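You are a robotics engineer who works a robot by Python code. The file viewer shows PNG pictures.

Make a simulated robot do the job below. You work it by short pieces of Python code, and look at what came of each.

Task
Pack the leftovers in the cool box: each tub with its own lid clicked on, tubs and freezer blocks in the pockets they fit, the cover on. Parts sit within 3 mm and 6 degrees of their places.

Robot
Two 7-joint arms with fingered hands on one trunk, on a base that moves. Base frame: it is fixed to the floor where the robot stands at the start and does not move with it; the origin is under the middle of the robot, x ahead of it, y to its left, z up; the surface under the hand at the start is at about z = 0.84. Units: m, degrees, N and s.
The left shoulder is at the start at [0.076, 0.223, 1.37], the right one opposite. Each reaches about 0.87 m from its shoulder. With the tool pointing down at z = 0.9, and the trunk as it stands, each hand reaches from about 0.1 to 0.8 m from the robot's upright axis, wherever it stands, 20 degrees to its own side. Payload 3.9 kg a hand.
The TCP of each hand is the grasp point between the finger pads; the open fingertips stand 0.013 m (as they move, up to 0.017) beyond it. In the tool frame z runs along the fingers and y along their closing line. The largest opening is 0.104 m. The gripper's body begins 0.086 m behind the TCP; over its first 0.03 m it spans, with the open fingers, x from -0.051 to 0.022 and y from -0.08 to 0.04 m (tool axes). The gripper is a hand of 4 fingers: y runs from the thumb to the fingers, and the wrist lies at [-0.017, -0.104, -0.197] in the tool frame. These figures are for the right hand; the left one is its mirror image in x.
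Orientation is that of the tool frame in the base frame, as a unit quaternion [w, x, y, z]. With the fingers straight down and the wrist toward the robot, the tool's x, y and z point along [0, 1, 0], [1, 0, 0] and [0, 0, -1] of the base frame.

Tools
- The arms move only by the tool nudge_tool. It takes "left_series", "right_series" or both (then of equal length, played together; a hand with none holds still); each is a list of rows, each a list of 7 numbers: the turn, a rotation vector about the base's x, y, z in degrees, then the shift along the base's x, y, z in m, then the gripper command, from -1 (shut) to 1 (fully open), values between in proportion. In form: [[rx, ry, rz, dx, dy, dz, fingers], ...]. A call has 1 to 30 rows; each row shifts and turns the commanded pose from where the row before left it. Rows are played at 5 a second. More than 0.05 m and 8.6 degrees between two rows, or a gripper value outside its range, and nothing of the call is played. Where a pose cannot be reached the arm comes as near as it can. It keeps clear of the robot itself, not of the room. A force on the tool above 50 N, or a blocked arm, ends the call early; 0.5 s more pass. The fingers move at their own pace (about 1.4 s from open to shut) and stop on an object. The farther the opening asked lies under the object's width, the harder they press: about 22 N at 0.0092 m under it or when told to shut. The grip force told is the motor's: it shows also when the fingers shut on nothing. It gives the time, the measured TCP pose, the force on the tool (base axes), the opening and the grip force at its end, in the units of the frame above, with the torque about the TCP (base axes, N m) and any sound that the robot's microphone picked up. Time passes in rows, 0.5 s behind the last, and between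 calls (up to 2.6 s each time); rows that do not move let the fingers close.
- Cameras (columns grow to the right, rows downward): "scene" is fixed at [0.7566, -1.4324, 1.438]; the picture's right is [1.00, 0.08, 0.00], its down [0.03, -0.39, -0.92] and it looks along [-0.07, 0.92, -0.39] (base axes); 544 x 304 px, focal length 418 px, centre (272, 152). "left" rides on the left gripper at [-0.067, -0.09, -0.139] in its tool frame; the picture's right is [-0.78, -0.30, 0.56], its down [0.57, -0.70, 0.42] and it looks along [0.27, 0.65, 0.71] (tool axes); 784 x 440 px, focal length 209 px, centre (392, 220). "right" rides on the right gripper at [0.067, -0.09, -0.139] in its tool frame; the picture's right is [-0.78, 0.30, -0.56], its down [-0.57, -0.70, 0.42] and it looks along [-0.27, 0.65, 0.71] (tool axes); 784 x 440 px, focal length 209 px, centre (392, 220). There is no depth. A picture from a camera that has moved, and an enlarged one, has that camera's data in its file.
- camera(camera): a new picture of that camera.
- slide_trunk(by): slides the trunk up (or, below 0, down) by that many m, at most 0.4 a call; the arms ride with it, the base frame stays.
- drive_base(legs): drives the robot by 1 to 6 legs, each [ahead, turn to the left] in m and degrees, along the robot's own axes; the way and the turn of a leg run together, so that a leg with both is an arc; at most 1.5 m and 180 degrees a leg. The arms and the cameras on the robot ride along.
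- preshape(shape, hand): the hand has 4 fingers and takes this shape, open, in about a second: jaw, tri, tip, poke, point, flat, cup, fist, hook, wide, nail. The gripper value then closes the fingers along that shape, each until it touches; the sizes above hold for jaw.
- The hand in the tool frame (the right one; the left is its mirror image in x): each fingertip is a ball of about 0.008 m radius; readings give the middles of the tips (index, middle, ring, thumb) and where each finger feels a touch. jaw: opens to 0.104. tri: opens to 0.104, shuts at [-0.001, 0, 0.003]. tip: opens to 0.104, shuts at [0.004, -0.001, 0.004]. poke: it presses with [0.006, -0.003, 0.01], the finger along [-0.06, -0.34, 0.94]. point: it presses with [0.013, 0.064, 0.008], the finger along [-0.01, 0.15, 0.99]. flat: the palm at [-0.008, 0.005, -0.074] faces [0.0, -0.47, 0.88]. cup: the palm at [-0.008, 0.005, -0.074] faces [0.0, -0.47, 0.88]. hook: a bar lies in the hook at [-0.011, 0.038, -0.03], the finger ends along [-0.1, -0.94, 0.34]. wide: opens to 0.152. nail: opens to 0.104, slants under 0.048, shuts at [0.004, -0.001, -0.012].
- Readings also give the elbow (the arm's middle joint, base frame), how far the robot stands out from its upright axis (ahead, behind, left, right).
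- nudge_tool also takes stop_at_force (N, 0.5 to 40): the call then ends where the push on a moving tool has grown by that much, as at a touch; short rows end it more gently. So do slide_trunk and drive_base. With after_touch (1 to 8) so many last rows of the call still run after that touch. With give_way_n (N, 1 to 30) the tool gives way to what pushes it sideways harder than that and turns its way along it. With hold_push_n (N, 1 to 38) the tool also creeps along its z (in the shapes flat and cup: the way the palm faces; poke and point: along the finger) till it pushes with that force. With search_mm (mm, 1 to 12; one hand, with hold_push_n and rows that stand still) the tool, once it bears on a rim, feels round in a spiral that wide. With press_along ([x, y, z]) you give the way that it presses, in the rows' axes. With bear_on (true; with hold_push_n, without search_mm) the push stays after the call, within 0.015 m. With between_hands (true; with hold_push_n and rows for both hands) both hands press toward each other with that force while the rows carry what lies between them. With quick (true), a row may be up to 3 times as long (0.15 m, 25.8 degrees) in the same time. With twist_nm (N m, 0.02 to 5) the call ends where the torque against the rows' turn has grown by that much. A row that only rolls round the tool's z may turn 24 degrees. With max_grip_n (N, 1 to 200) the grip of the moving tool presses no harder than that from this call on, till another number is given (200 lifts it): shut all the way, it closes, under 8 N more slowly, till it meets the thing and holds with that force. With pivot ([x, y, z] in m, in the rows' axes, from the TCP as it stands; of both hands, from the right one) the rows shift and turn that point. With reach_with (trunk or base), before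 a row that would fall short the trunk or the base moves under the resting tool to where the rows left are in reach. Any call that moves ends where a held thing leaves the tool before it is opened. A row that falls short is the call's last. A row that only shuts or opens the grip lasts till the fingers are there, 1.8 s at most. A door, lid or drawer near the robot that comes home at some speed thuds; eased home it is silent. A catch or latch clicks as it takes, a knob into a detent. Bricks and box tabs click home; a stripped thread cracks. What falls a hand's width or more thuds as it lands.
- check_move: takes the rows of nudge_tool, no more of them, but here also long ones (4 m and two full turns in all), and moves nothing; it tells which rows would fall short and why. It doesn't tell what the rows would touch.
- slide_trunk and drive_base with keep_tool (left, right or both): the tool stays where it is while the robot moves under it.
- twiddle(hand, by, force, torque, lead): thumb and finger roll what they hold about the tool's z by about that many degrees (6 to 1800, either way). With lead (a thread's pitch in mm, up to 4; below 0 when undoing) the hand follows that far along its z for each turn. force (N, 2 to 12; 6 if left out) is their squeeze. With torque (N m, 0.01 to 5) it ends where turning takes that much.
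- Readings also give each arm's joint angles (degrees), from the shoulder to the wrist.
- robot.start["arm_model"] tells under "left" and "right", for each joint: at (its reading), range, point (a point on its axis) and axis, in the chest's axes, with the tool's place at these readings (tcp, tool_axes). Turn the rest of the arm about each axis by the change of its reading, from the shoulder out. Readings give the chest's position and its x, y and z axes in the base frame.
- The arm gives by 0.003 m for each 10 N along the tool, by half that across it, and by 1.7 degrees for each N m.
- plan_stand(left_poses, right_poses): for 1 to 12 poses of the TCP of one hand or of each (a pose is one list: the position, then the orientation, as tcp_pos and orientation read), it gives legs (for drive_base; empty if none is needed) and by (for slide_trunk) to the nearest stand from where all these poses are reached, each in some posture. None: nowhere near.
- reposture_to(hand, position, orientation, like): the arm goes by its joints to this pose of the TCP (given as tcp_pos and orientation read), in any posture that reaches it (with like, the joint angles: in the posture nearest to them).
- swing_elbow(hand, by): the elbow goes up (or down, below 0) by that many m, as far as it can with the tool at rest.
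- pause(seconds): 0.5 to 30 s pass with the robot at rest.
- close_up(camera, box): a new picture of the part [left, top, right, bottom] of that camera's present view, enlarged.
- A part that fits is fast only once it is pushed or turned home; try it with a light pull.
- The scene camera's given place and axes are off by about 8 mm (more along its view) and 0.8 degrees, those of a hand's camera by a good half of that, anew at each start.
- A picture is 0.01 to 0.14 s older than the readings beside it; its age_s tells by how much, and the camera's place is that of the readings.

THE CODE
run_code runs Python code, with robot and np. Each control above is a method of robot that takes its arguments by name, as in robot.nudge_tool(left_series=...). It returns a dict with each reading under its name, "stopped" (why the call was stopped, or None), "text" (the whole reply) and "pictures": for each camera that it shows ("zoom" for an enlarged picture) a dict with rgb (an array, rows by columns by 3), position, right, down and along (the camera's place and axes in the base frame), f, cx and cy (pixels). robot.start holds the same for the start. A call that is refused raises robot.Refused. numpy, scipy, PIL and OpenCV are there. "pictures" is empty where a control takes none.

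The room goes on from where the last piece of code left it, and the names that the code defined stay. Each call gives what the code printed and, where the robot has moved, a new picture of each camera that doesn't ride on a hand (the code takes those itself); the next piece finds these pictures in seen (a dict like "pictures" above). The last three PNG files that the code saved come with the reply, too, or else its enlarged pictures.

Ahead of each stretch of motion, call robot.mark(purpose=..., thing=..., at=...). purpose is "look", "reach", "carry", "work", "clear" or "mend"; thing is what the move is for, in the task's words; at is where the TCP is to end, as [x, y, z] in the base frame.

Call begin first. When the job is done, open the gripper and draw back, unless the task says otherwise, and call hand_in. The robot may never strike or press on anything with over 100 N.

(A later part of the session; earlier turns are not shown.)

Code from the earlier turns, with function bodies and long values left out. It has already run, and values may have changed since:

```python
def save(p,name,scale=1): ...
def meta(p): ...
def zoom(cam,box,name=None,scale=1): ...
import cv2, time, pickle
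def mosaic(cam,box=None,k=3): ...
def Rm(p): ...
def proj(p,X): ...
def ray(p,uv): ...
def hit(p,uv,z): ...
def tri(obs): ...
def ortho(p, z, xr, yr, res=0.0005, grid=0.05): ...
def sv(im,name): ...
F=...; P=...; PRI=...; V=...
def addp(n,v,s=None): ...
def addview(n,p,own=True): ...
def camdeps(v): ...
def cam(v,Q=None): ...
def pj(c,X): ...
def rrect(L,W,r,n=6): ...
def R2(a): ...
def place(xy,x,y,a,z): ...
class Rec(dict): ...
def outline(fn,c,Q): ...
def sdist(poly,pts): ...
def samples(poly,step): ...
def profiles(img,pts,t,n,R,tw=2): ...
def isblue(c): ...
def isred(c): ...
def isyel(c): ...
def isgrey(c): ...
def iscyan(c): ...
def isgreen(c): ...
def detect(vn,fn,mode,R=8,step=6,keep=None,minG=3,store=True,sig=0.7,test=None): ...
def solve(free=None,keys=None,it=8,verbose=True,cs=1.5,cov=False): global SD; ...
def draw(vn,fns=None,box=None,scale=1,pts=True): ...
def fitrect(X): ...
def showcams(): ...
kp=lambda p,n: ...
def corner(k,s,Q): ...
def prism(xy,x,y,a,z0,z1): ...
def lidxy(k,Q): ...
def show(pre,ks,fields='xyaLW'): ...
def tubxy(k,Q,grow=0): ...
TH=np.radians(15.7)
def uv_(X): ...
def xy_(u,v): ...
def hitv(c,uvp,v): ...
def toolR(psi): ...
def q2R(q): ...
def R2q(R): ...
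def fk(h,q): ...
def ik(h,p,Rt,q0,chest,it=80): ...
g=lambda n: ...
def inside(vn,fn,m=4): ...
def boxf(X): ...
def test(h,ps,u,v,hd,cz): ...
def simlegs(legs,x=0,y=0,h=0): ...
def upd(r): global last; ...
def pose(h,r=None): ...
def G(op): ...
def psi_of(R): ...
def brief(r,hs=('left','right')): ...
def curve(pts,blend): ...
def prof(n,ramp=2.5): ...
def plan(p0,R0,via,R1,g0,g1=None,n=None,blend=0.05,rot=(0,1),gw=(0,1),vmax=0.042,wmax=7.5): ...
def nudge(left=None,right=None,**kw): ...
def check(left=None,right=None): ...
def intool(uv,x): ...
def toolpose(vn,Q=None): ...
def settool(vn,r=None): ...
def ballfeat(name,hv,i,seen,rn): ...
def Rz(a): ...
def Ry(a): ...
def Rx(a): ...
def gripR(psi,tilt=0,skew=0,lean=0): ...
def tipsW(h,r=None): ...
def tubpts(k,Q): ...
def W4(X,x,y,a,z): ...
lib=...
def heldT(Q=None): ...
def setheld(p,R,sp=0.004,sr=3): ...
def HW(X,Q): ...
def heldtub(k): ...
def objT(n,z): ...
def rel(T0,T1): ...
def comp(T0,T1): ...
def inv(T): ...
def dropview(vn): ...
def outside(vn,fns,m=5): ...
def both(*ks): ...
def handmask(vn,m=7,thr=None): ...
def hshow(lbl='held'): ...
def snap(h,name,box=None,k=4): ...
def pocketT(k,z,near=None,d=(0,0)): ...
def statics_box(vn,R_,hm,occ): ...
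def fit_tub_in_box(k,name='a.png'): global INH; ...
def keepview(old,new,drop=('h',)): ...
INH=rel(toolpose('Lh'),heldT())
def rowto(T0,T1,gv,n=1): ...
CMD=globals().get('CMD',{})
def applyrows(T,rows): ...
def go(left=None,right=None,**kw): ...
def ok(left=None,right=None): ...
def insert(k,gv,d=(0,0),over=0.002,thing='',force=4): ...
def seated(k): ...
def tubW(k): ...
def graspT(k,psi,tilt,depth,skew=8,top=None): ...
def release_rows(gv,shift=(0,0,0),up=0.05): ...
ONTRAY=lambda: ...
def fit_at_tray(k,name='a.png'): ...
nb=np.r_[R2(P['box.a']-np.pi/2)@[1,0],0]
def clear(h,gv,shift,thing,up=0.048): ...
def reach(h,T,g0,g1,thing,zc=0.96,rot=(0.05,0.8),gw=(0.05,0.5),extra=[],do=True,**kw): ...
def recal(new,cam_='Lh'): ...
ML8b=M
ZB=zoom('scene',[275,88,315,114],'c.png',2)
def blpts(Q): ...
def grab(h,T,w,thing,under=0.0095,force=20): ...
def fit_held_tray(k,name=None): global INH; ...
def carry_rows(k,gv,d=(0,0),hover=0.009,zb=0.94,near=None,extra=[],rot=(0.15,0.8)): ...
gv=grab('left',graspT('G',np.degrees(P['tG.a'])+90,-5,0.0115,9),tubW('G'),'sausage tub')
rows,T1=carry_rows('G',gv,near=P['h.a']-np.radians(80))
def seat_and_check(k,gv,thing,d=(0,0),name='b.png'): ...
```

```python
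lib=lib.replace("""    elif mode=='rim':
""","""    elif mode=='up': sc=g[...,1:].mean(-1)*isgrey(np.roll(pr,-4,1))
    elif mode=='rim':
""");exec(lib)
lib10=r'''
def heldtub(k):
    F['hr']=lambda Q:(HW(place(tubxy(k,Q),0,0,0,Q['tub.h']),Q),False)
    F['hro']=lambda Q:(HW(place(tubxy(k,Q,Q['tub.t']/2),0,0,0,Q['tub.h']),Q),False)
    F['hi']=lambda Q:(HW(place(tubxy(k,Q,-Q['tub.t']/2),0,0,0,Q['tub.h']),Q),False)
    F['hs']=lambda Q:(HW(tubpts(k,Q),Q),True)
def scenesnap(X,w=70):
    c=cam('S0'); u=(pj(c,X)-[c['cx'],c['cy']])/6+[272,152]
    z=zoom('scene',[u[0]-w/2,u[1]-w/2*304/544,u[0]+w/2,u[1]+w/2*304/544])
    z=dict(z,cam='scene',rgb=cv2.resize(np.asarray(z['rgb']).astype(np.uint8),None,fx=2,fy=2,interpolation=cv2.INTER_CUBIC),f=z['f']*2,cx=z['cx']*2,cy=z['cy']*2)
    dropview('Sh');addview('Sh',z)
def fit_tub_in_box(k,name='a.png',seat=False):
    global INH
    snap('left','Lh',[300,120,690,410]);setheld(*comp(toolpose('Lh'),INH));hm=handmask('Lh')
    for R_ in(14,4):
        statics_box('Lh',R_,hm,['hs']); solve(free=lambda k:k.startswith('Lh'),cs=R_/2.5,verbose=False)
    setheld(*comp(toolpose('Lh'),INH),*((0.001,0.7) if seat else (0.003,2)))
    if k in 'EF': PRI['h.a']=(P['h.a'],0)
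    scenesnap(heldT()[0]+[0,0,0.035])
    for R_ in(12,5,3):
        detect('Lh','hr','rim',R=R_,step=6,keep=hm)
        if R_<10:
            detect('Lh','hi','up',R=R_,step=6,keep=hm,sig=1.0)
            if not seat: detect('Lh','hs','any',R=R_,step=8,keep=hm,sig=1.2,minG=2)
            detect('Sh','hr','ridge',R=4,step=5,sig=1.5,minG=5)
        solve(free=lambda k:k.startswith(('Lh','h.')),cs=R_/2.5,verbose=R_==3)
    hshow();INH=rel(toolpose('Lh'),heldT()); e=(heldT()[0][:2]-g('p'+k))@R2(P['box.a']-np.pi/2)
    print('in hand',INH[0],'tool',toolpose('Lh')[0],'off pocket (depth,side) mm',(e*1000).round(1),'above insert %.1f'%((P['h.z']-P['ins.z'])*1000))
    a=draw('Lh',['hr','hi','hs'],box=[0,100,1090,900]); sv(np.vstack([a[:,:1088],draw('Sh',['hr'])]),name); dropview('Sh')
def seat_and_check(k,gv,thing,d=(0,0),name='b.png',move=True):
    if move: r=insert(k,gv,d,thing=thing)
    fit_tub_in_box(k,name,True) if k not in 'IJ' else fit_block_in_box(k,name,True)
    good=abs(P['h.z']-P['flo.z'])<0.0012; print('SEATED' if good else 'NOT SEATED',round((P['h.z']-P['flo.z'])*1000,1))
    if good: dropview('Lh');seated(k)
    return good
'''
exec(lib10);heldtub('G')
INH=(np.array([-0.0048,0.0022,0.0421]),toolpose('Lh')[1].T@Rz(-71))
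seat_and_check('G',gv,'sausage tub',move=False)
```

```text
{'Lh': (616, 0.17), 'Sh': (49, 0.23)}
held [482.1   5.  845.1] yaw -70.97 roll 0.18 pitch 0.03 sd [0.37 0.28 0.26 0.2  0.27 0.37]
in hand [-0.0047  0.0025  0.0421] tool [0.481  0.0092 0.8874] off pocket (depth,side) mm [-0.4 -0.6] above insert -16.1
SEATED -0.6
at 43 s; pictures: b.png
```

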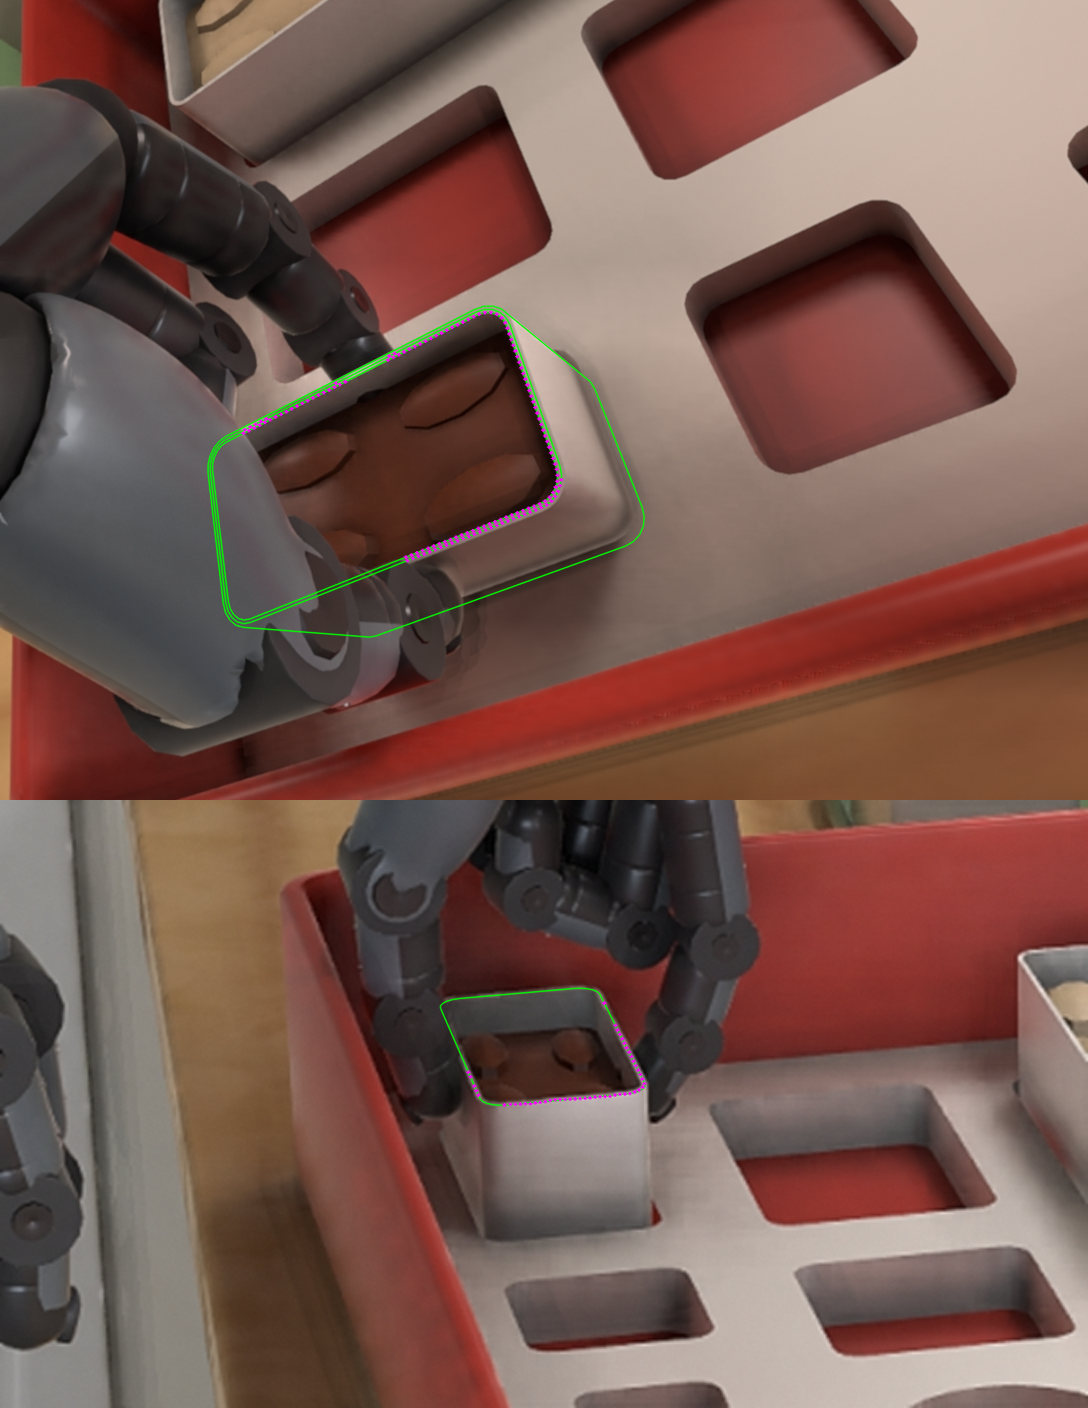

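```python
def tipsin(k):
    p,R=toolpose('Lh');T=p+V['Lh']['tips']@R.T;print('tips in tub',((T-objT('t'+k,P['gtray.z'])[0])@objT('t'+k,0)[1]*1000).round(1)[[0,3]].tolist())
r=clear('left',G(0.044),0.0005*nb,'sausage tub')
TC=graspT('C',np.degrees(P['tC.a'])-90,0,0.012,9)
r=reach('left',TC,G(0.044),G(0.064),'carrot tub',zc=0.95)
if r: fit_at_tray('C');zoom('scene',[215,75,306,126],'c.png',2);tipsin('C')
```

```text
left t=45.2 [0.4807 0.0088 0.9338] psi 28.78 tilt [4.62 0.6 ] F [0.2, -0.2, 0.1] T [0.0, 0.03, 0.02] open 0.044 grip 0.1 elbow uv [0.174 0.151 1.096] q [-11.9, 22.8, -50.4, 121.9, -26.0, -89.2, 74.8]
   > left joints allow a turn about the tool's z of: [340.0, -50.0]
   meas-cmd mm [-0.8 -0.3 -2.5]
every row is in reach
left fingertips at the last pose, as now bent (base frame): [[0.579, 0.296, 0.881], [0.542, 0.3, 0.932], [0.531, 0.316, 0.94], [0.522, 0.279, 0.883]]
left t=47.8 [0.5486 0.2918 0.8863] psi 24.91 tilt [ 0.1  -0.06] F [-0.2, -0.4, -0.5] T [0.0, 0.02, 0.01] open 0.0633 grip 0.0 elbow uv [0.186 0.257 1.161] q [-17.9, 44.6, -17.8, 108.2, 3.7, -51.0, 57.6]
   > left joints allow a turn about the tool's z of: [50.0, -180.0]
   meas-cmd mm [-1.9 -0.6 -0.3]
{'Lh': (162, 0.11)}
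tool [0.5491 0.2922 0.8858] - cmd [-1.4 -0.3 -0.8] sd [np.float64(0.21), np.float64(0.14), np.float64(0.13)]
tips in tub [[-0.1, -38.9, 37.1], [-0.5, 40.1, 36.7]]
at 48 s; pictures: scene, a.png, c.png
```

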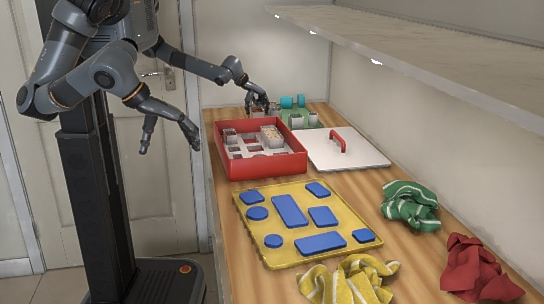

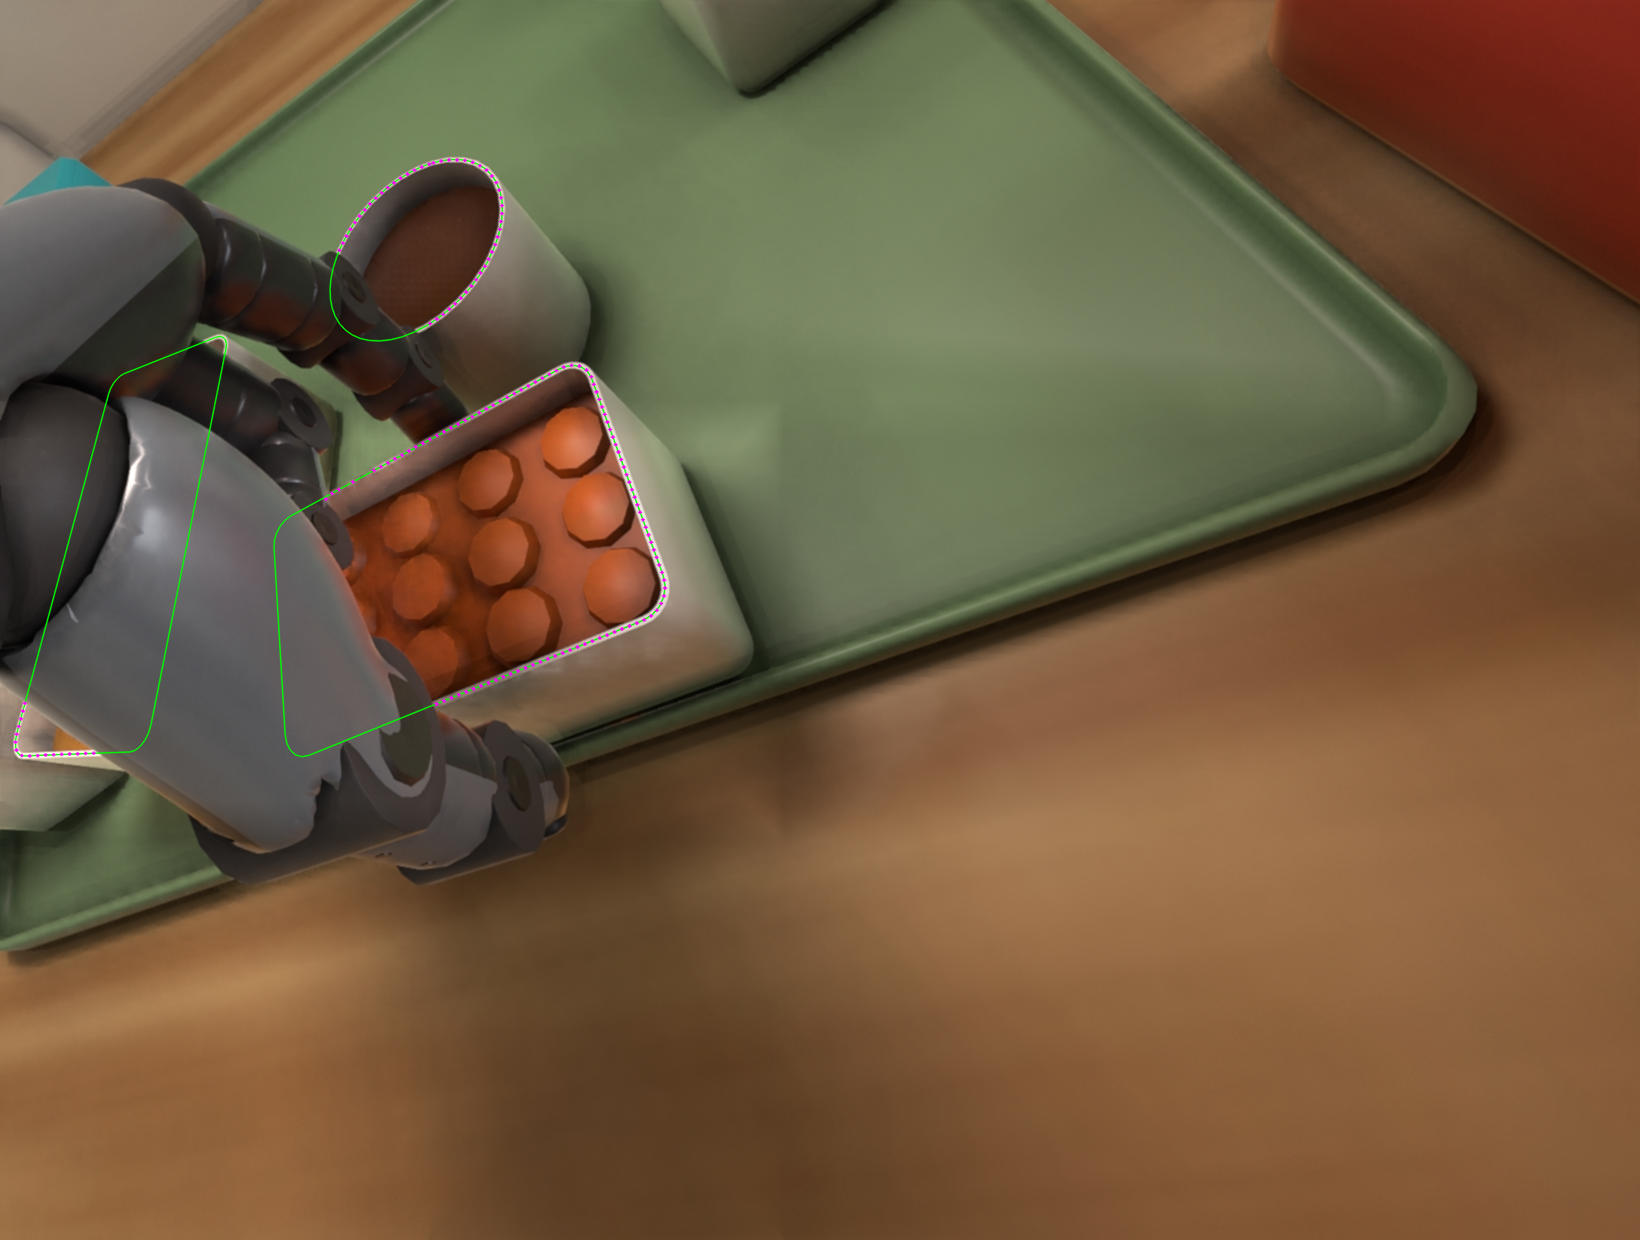

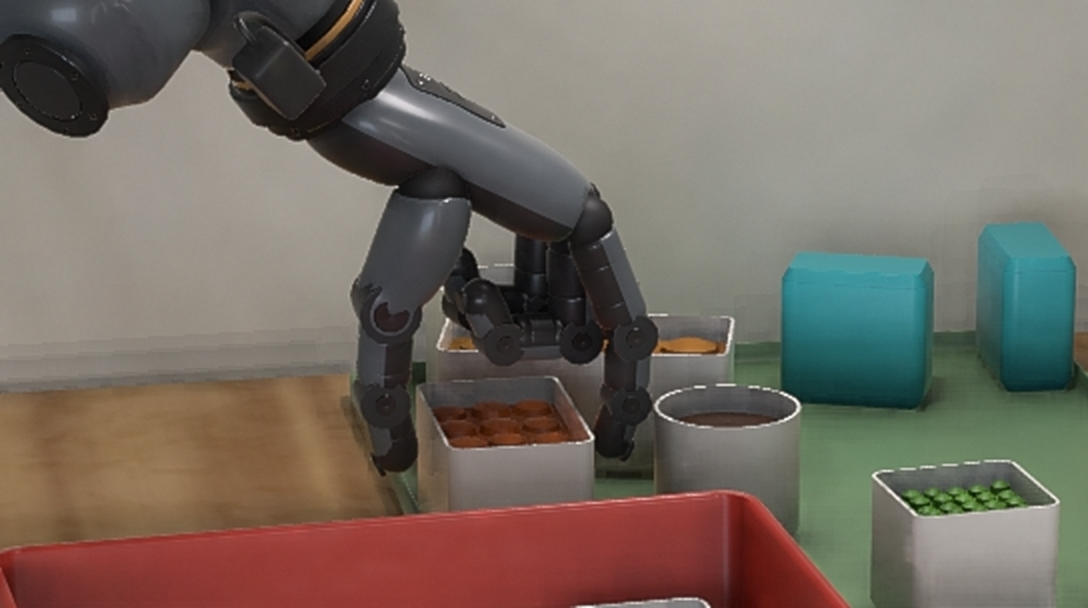

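```python
def pick_and_carry(k,T,thing,d=(0,0),dyaw=0,**kw):
    global gv,rows,T1
    gv=grab('left',T,tubW(k),thing)
    fit_held_tray(k)
    if last['left_finger_force']<4 or abs(P['h.r1'])>0.05 or abs(P['h.r2'])>0.05: print('CHECK GRIP');sv(draw('Lh'),'a.png');return False
    rows,T1=carry_rows(k,gv,d,near=P['h.a']+np.radians(dyaw),**kw);print(len(rows),T1[0],psi_of(T1[1]))
    if not ok(rows): return False
    robot.mark(purpose='carry',thing=thing,at=T1[0].tolist())
    go(rows);fit_tub_in_box(k);return True
pick_and_carry('C',TC,'carrot tub',hover=0.011)
```

```text
correction mm [1.4 0.3 0.8]
left t=49.3 [0.5514 0.2927 0.8867] psi 24.91 tilt [ 0.1  -0.06] F [0.6, -0.3, -0.4] T [0.02, 0.0, -0.04] open 0.0464 grip 8.1 elbow uv [0.187 0.257 1.162] q [-17.6, 44.5, -17.8, 108.1, 3.8, -51.1, 57.5]
   > left_mean force: [0.1, -0.21, 0.17]
   > left_touch: [[-0.0083, 0.024, 0.0041], -, -, [0.0005, -0.0277, 0.0031]]
   > right_mean force: [0.07, -0.12, 0.21]
   > left joints allow a turn about the tool's z of: [50.0, -180.0]
   meas-cmd mm [-0.5 -0.  -0.6]
{'Lh': (324, 0.09)}
held [551.3 289.1 845.4] yaw 104.37 roll 0.05 pitch 0.03 sd [0.19 0.16 0.23 0.13 0.13 0.13]
in hand [-0.0031 -0.001   0.0412]
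14 [0.5516 0.0298 0.9134] 29.632559244605346
every row is in reach
left fingertips at the last pose, as now bent (base frame): [[0.581, 0.036, 0.908], [0.543, 0.037, 0.966], [0.531, 0.053, 0.974], [0.522, 0.014, 0.91]]
left t=52.5 [0.5513 0.0288 0.9117] psi 29.49 tilt [ 0.26 -0.02] F [0.4, 0.0, -1.9] T [0.02, -0.02, -0.01] open 0.0469 grip 7.5 elbow uv [0.234 0.152 1.099] q [-1.5, 25.6, -48.9, 111.3, -20.6, -83.3, 80.2]
   > left_touch: [[-0.0095, 0.0243, 0.0038], -, -, [0.0008, -0.0284, 0.0025]]
   > left joints allow a turn about the tool's z of: [300.0, -60.0]
   meas-cmd mm [-0.3 -1.  -1.7]
{'Lh': (1026, 0.24), 'Sh': (92, 0.44)}
held [552.7  25.7 870.2] yaw 109.71 roll 0.57 pitch 0.64 sd [0.11 0.09 0.11 0.1  0.09 0.1 ]
in hand [-0.0039 -0.0014  0.0418] tool [0.5524 0.03   0.912 ] off pocket (depth,side) mm [ 0.1 -1. ] above insert 9.0
at 53 s; pictures: scene, a.png
```

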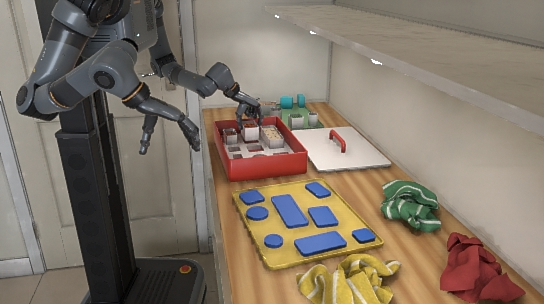

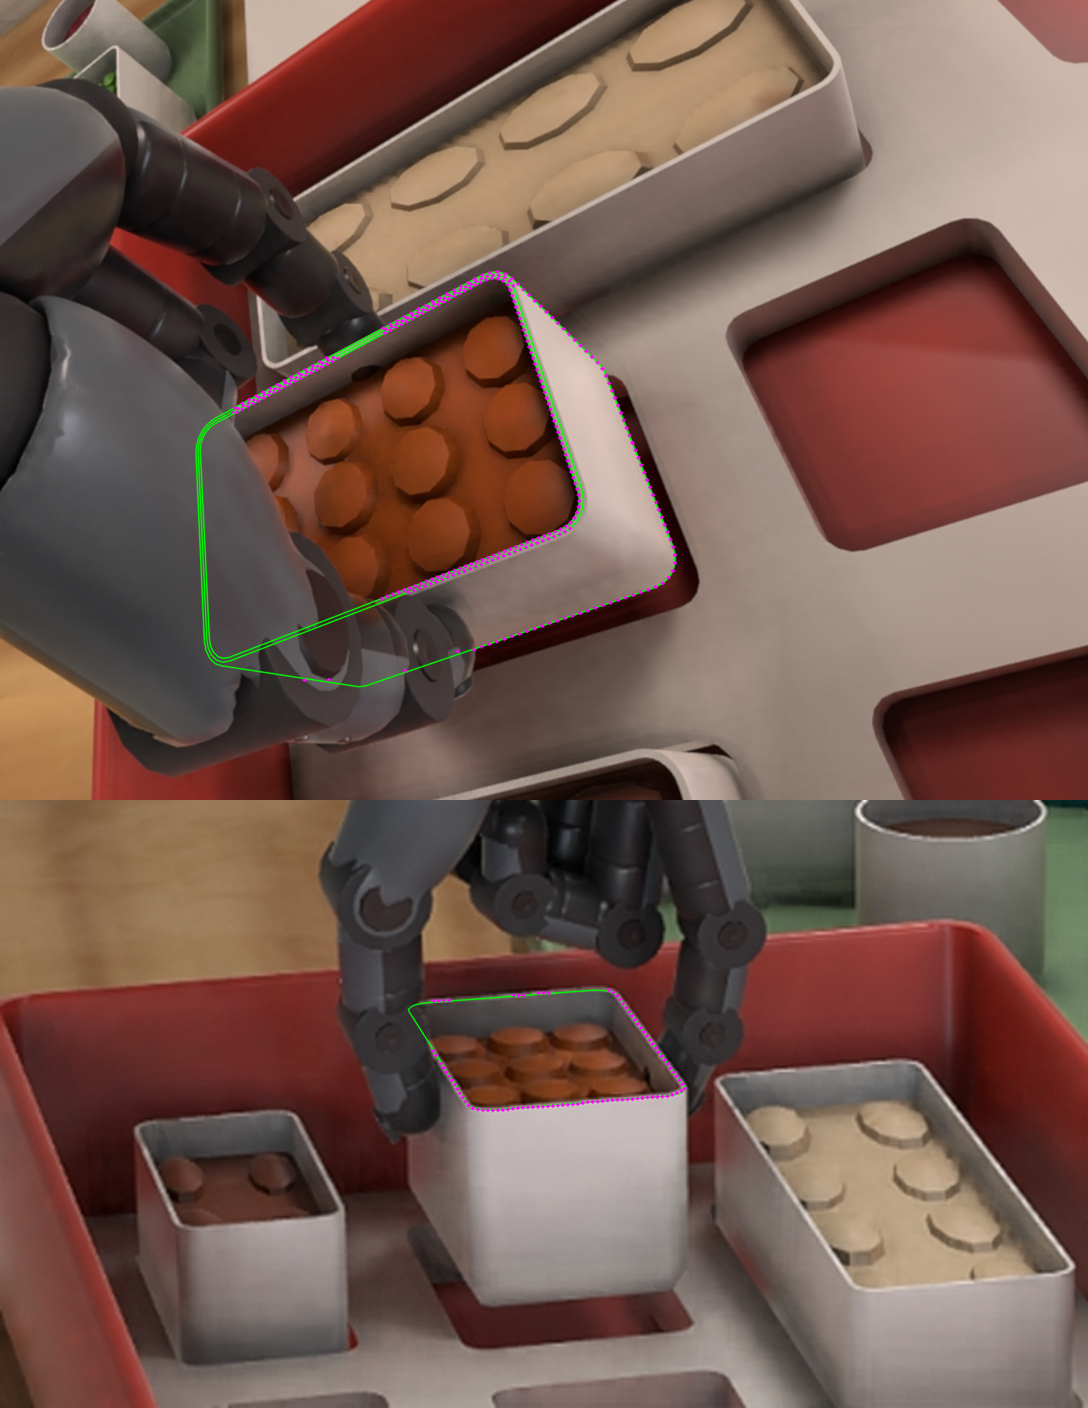

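```python
if seat_and_check('C',gv,'carrot tub'):
    r=clear('left',G(0.056),0*nb,'carrot tub')
    TB_=graspT('B',np.degrees(P['tB.a'])+90,11,0.0135,10)
    r=reach('left',TB_,G(0.056),G(0.068),'nugget tub',zc=0.955,rot=(0.05,0.85))
    if r: fit_at_tray('B');zoom('scene',[215,70,306,121],'c.png',2);tipsin('B')
```

```text
left t=54.2 [0.5509 0.0319 0.8869] psi 28.82 tilt [-0.42  0.65] F [1.4, 0.8, 2.3] T [-0.03, -0.01, -0.01] open 0.0474 grip 8.1 elbow uv [0.232 0.154 1.098] q [-1.8, 25.3, -50.0, 106.9, -22.5, -79.8, 82.1]
   > left_touch: [[-0.0089, 0.024, 0.0039], -, -, [0.0, -0.0279, 0.0027]]
   > left joints allow a turn about the tool's z of: [100.0, -70.0]
   meas-cmd mm [-0.1  1.7 -0.1]
{'Lh': (847, 0.24), 'Sh': (75, 0.27)}
held [552.4  27.1 845.2] yaw 109.18 roll -0.10 pitch 0.09 sd [0.26 0.18 0.2  0.16 0.16 0.24]
in hand [-0.0039 -0.001   0.0415] tool [0.5515 0.0306 0.8868] off pocket (depth,side) mm [0.3 0.4] above insert -16.0
SEATED -0.5
left t=56.3 [0.5516 0.0314 0.9329] psi 28.92 tilt [-0.32  0.59] F [0.5, 1.0, 0.3] T [0.03, -0.02, -0.02] open 0.0568 grip 0.1 elbow uv [0.236 0.157 1.098] q [-1.2, 26.1, -48.7, 114.7, -20.6, -86.4, 78.3]
   > left joints allow a turn about the tool's z of: [290.0, -60.0]
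   meas-cmd mm [ 0.6  1.2 -2.1]
every row is in reach
left fingertips at the last pose, as now bent (base frame): [[0.57, 0.426, 0.887], [0.556, 0.375, 0.929], [0.538, 0.367, 0.936], [0.573, 0.354, 0.875]]
left t=59.8 [0.5648 0.3901 0.886 ] psi 101.09 tilt [-10.69  -1.5 ] F [-0.4, 0.5, 0.0] T [0.0, 0.01, 0.0] open 0.0694 grip 0.0 elbow uv [0.282 0.154 1.109] q [4.8, 25.6, -13.6, 79.0, -19.2, -93.3, 110.5]
   > left joints allow a turn about the tool's z of: [120.0, -90.0]
   meas-cmd mm [-1.8  0.7  0.8]
{'Lh': (265, 0.13)}
tool [0.5656 0.3903 0.8855] - cmd [-1.   1.   0.3] sd [np.float64(0.15), np.float64(0.12), np.float64(0.06)]
tips in tub [[-1.1, 43.9, 43.8], [2.1, -40.5, 28.6]]
at 60 s; pictures: scene, b.png, a.png, c.png
```

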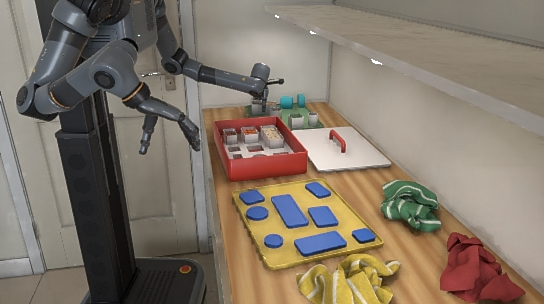

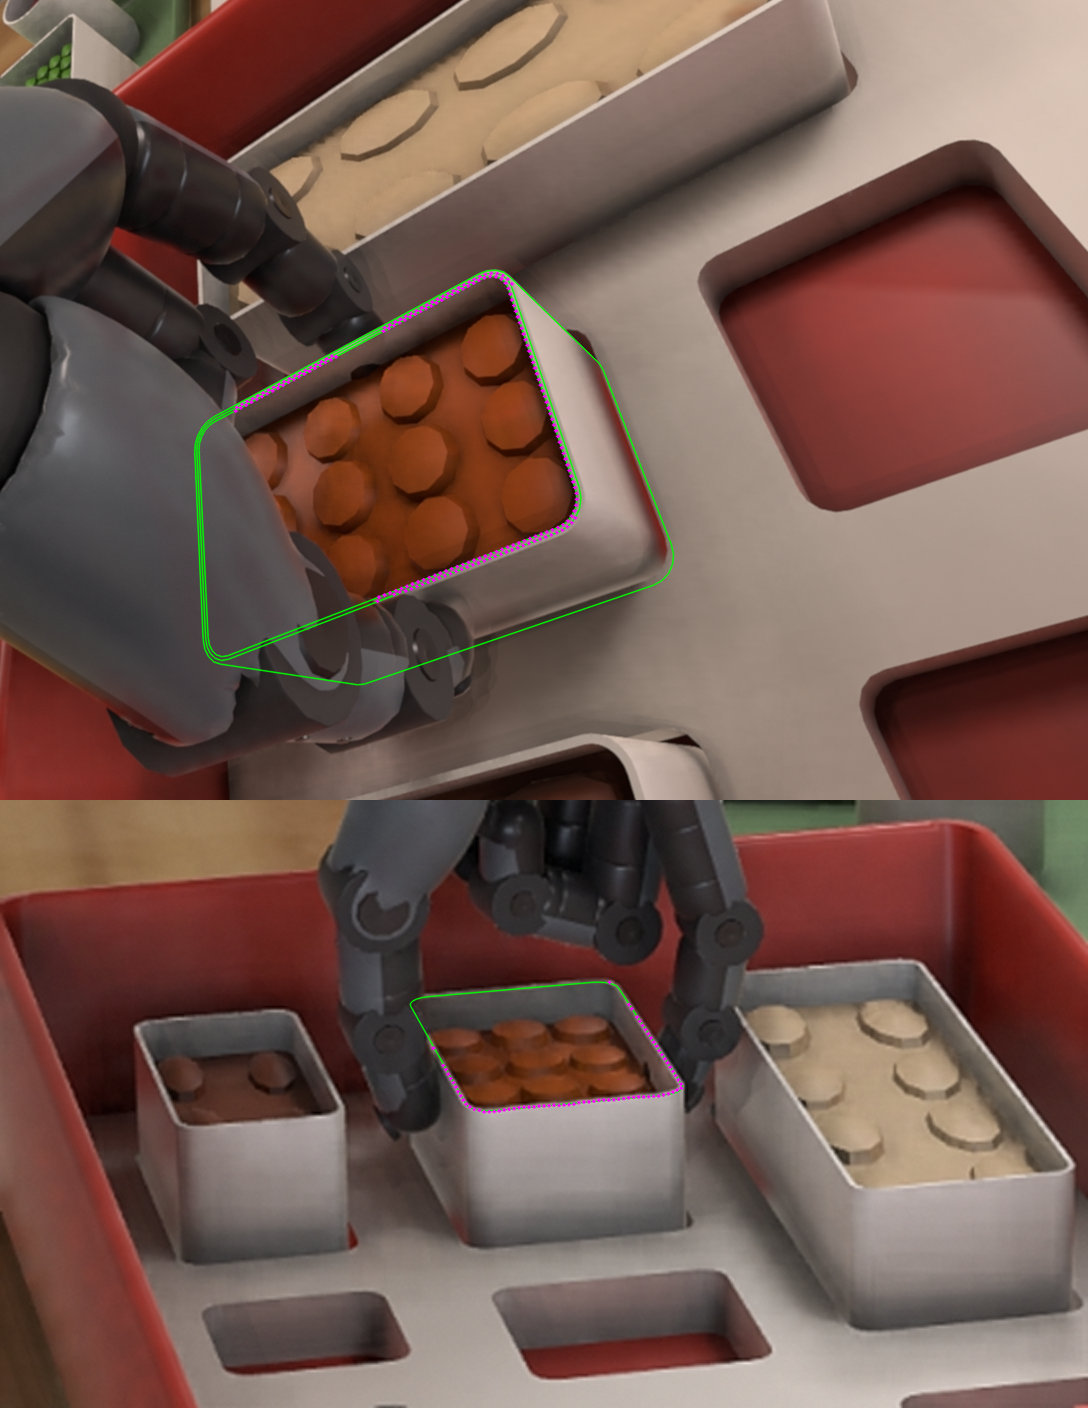

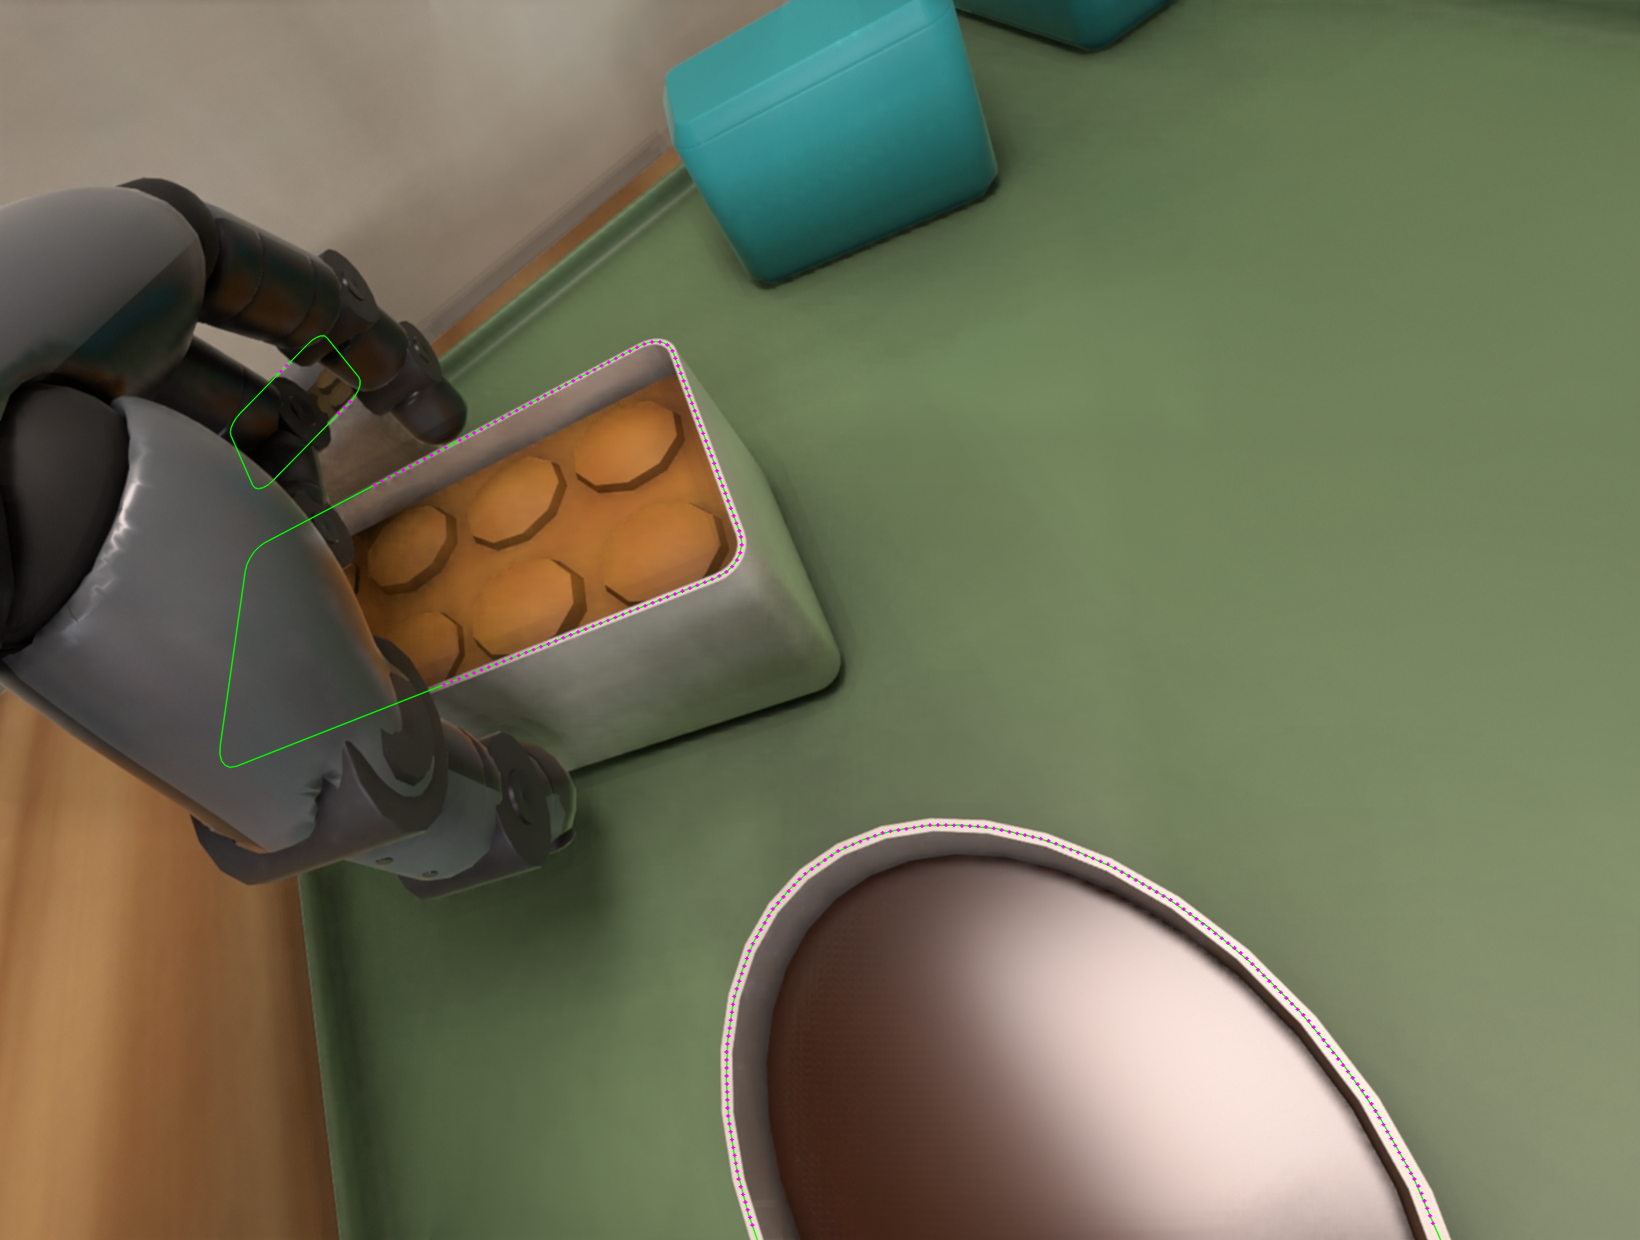

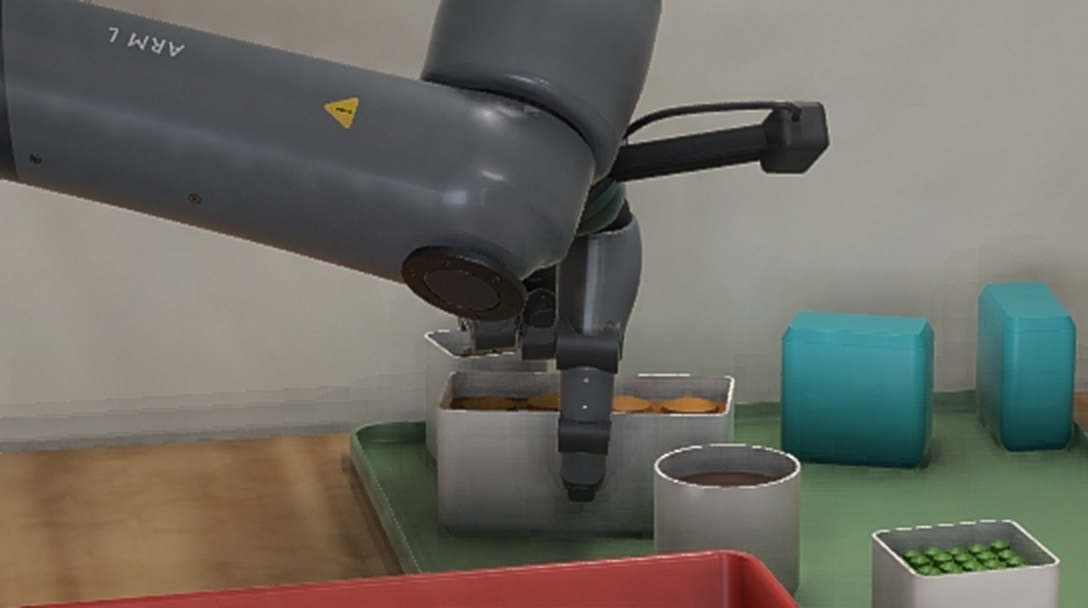

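```python
pick_and_carry('B',TB_,'nugget tub',d=(-0.0007,0),dyaw=-72,hover=0.012)
```

```text
correction mm [ 1.  -1.  -0.3]
left t=61.5 [0.565  0.3902 0.8847] psi 101.09 tilt [-10.58  -1.49] F [-0.5, -0.4, -0.4] T [-0.03, -0.03, 0.01] open 0.0462 grip 9.2 elbow uv [0.281 0.155 1.108] q [5.0, 25.5, -13.6, 78.7, -19.1, -93.3, 110.5]
   > left_mean force: [-0.1, -0.11, 0.18]
   > left_touch: [[-0.0078, 0.0247, 0.0042], -, -, [0.0013, -0.0279, 0.0042]]
   > right_mean force: [-0.08, -0.03, -0.04]
   > left joints allow a turn about the tool's z of: [120.0, -90.0]
   meas-cmd mm [-2.6  1.8 -0.2]
{'Lh': (447, 0.11)}
held [569.4 389.8 845.2] yaw -1.37 roll 0.36 pitch -0.03 sd [0.22 0.24 0.27 0.16 0.15 0.15]
in hand [-0.0019 -0.0077  0.0389]
21 [ 0.6899 -0.1417  0.9128] 31.473712741993513
every row is in reach
left fingertips at the last pose, as now bent (base frame): [[0.719, -0.135, 0.913], [0.672, -0.138, 0.962], [0.658, -0.124, 0.969], [0.66, -0.157, 0.903]]
left t=66.2 [ 0.6879 -0.1438  0.9136] psi 31.56 tilt [-10.17  -1.02] F [0.5, 0.1, -1.8] T [0.03, 0.02, 0.01] open 0.0469 grip 9.0 elbow uv [ 0.347 -0.025  1.125] q [31.3, -1.2, -61.3, 65.0, -20.6, -83.5, 98.8]
   > left_touch: [[-0.0092, 0.0241, 0.004], -, -, [-0.0011, -0.0292, 0.0037]]
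   > left joints allow a turn about the tool's z of: [110.0, -10.0]
   meas-cmd mm [-2.  -2.1  0.8]
{'Lh': (662, 0.14), 'Sh': (155, 0.35)}
held [ 690.6 -146.8  872.5] yaw -68.47 roll 0.45 pitch -0.28 sd [0.11 0.09 0.09 0.08 0.1  0.07]
in hand [-0.0038 -0.0078  0.0397] tool [ 0.6888 -0.1427  0.9128] off pocket (depth,side) mm [-1.7 -2.1] above insert 11.3
at 66 s; pictures: scene, a.png
```

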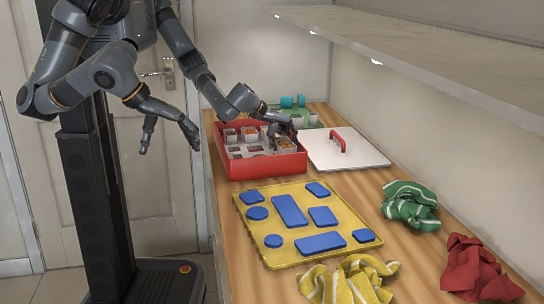

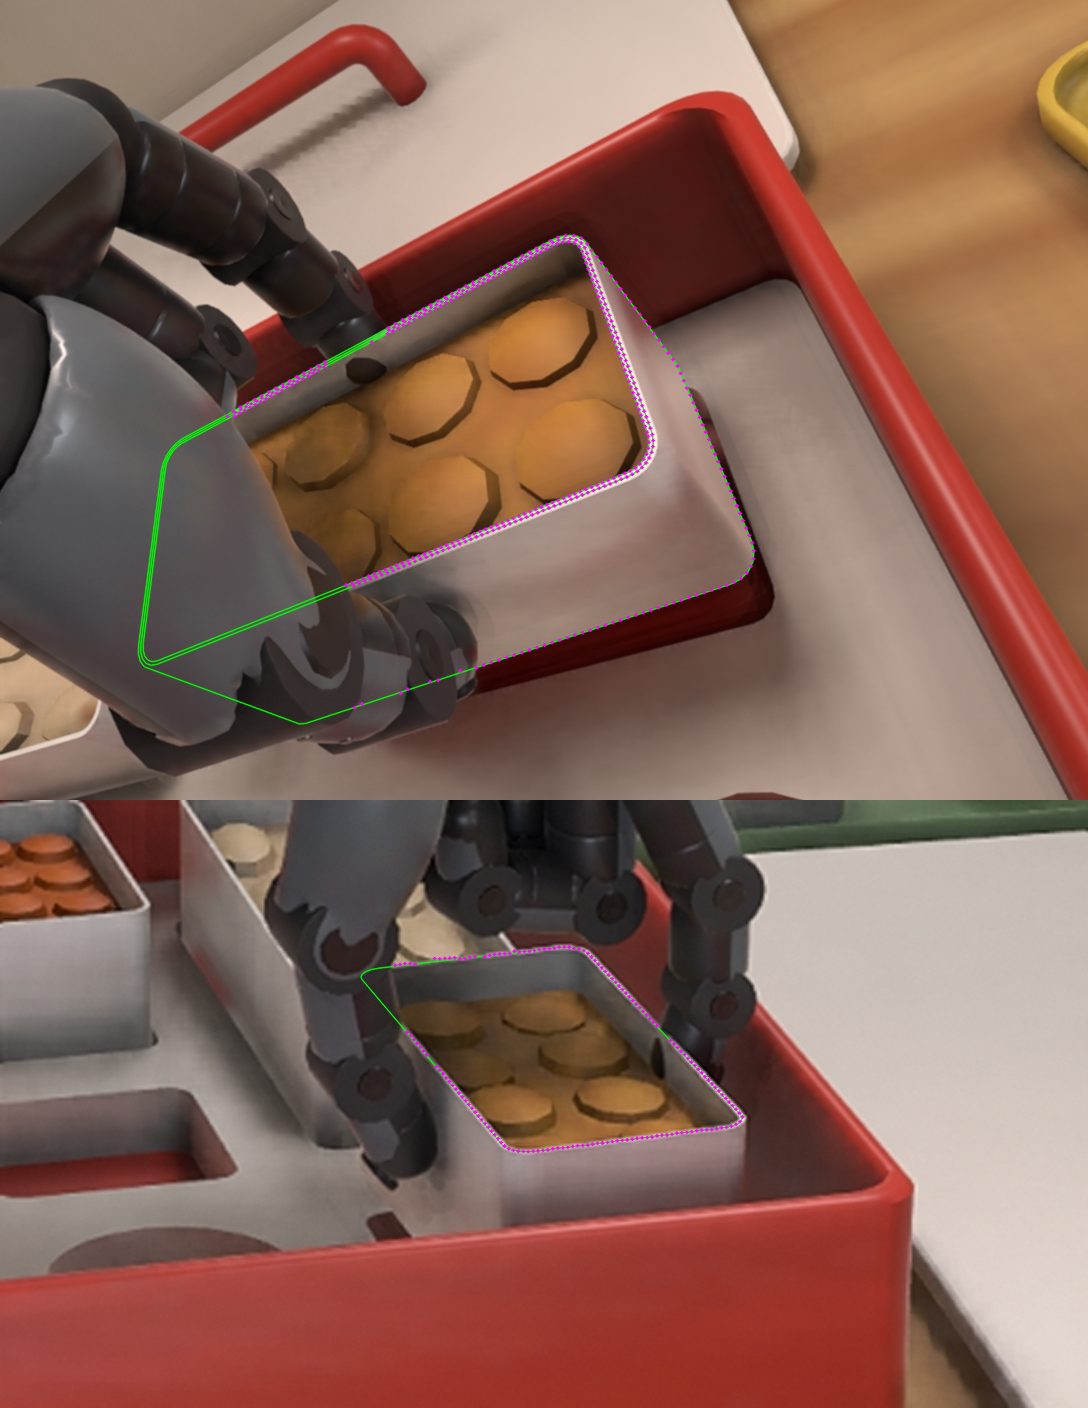

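```python
good=seat_and_check('B',gv,'nugget tub',d=(-0.0006,0))
def azline(c,uvs):
    d=ray(c,np.array(uvs,float)); return uv_(c['position'])[0][:2],[np.degrees(np.arctan2(x[1],x[0])-TH) for x in d]
def meet(a,b):
    d1=R2(np.radians(np.mean(a[1])))[:,0];d2=R2(np.radians(np.mean(b[1])))[:,0];t=np.linalg.solve(np.c_[d1,-d2],b[0]-a[0]);return a[0]+t[0]*d1
a=azline(cam('S0'),[(850,255),(840,430),(830,600)]);b=azline(cam('L4'),[(0,441),(90,490),(175,537)]);print(a,b,'room corner',meet(a,b))
print('counter end',uv_(hit(cam('L4'),[(362,1030),(352,1300)],0.841)))
for psi,tl in((27.6,-5),(117.6,-5),(117.6,0)):
    T=graspT('H',psi,tl,0.0115,9)
    for dz in(0,0.095):
        q,e,pts,mg=ik('left',T[0]+[0,0,dz],T[1],[10,20,-10,110,0,-80,20],(np.array([0.1215,-0.12,1.368]),3));print(psi,tl,dz,round(e,4),round(mg),q.round(0),uv_(pts[[3,5]]).round(3).tolist())
```

```text
left t=67.8 [ 0.6898 -0.1399  0.8864] psi 29.02 tilt [-9.73 -0.93] F [0.5, -0.2, 0.8] T [0.02, 0.02, 0.01] open 0.0469 grip 8.7 elbow uv [ 0.348 -0.026  1.129] q [30.9, -0.9, -62.5, 61.0, -20.5, -78.0, 99.5]
   > left_touch: [[-0.009, 0.0247, 0.0042], -, -, [-0.001, -0.0274, 0.0045]]
   > left joints allow a turn about the tool's z of: [100.0, -10.0]
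   meas-cmd mm [-1.  -0.5  2.4]
{'Lh': (490, 0.13), 'Sh': (77, 0.28)}
held [ 691.6 -143.7  845.4] yaw -71.02 roll 0.04 pitch -0.03 sd [0.22 0.23 0.2  0.11 0.16 0.14]
in hand [-0.0035 -0.0074  0.0395] tool [ 0.6901 -0.1397  0.8856] off pocket (depth,side) mm [0.2 0.5] above insert -15.8
SEATED -0.3
(array([ 0.3378, -1.5741]), [np.float64(70.91190849498156), np.float64(70.91343863482152), np.float64(70.92162917335367)]) (array([0.7156, 0.0701]), [np.float64(46.46143764668663), np.float64(46.41361850635673), np.float64(46.40841744536315)]) room corner [1.0158 0.3857]
counter end [[0.7574 0.3628 0.841 ]
 [0.659  0.3584 0.841 ]]
27.6 -5 0 0.0 52 [-13.  32.  10.  92.  19. -57.  27.] [[0.201, 0.217, 1.127], [0.542, 0.284, 1.092]]
27.6 -5 0.095 0.0 38 [-14.  37.  16. 106.  25. -70.  28.] [[0.198, 0.24, 1.145], [0.542, 0.284, 1.187]]
117.6 -5 0 0.0 25 [ 24.   2.  45.  67. -46. -87.  91.] [[0.344, 0.042, 1.112], [0.642, 0.212, 1.092]]
117.6 -5 0.095 0.0 20 [ 33.  -3.  54.  80. -57. -93.  77.] [[0.372, 0.007, 1.132], [0.642, 0.212, 1.187]]
117.6 0 0 0.0 24 [ 23.   1.  42.  66. -50. -86.  94.] [[0.34, 0.04, 1.11], [0.646, 0.194, 1.084]]
117.6 0 0.095 0.0 20 [ 30.  -3.  50.  79. -59. -92.  81.] [[0.362, 0.008, 1.126], [0.646, 0.194, 1.179]]
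at 68 s; pictures: scene, b.png
```

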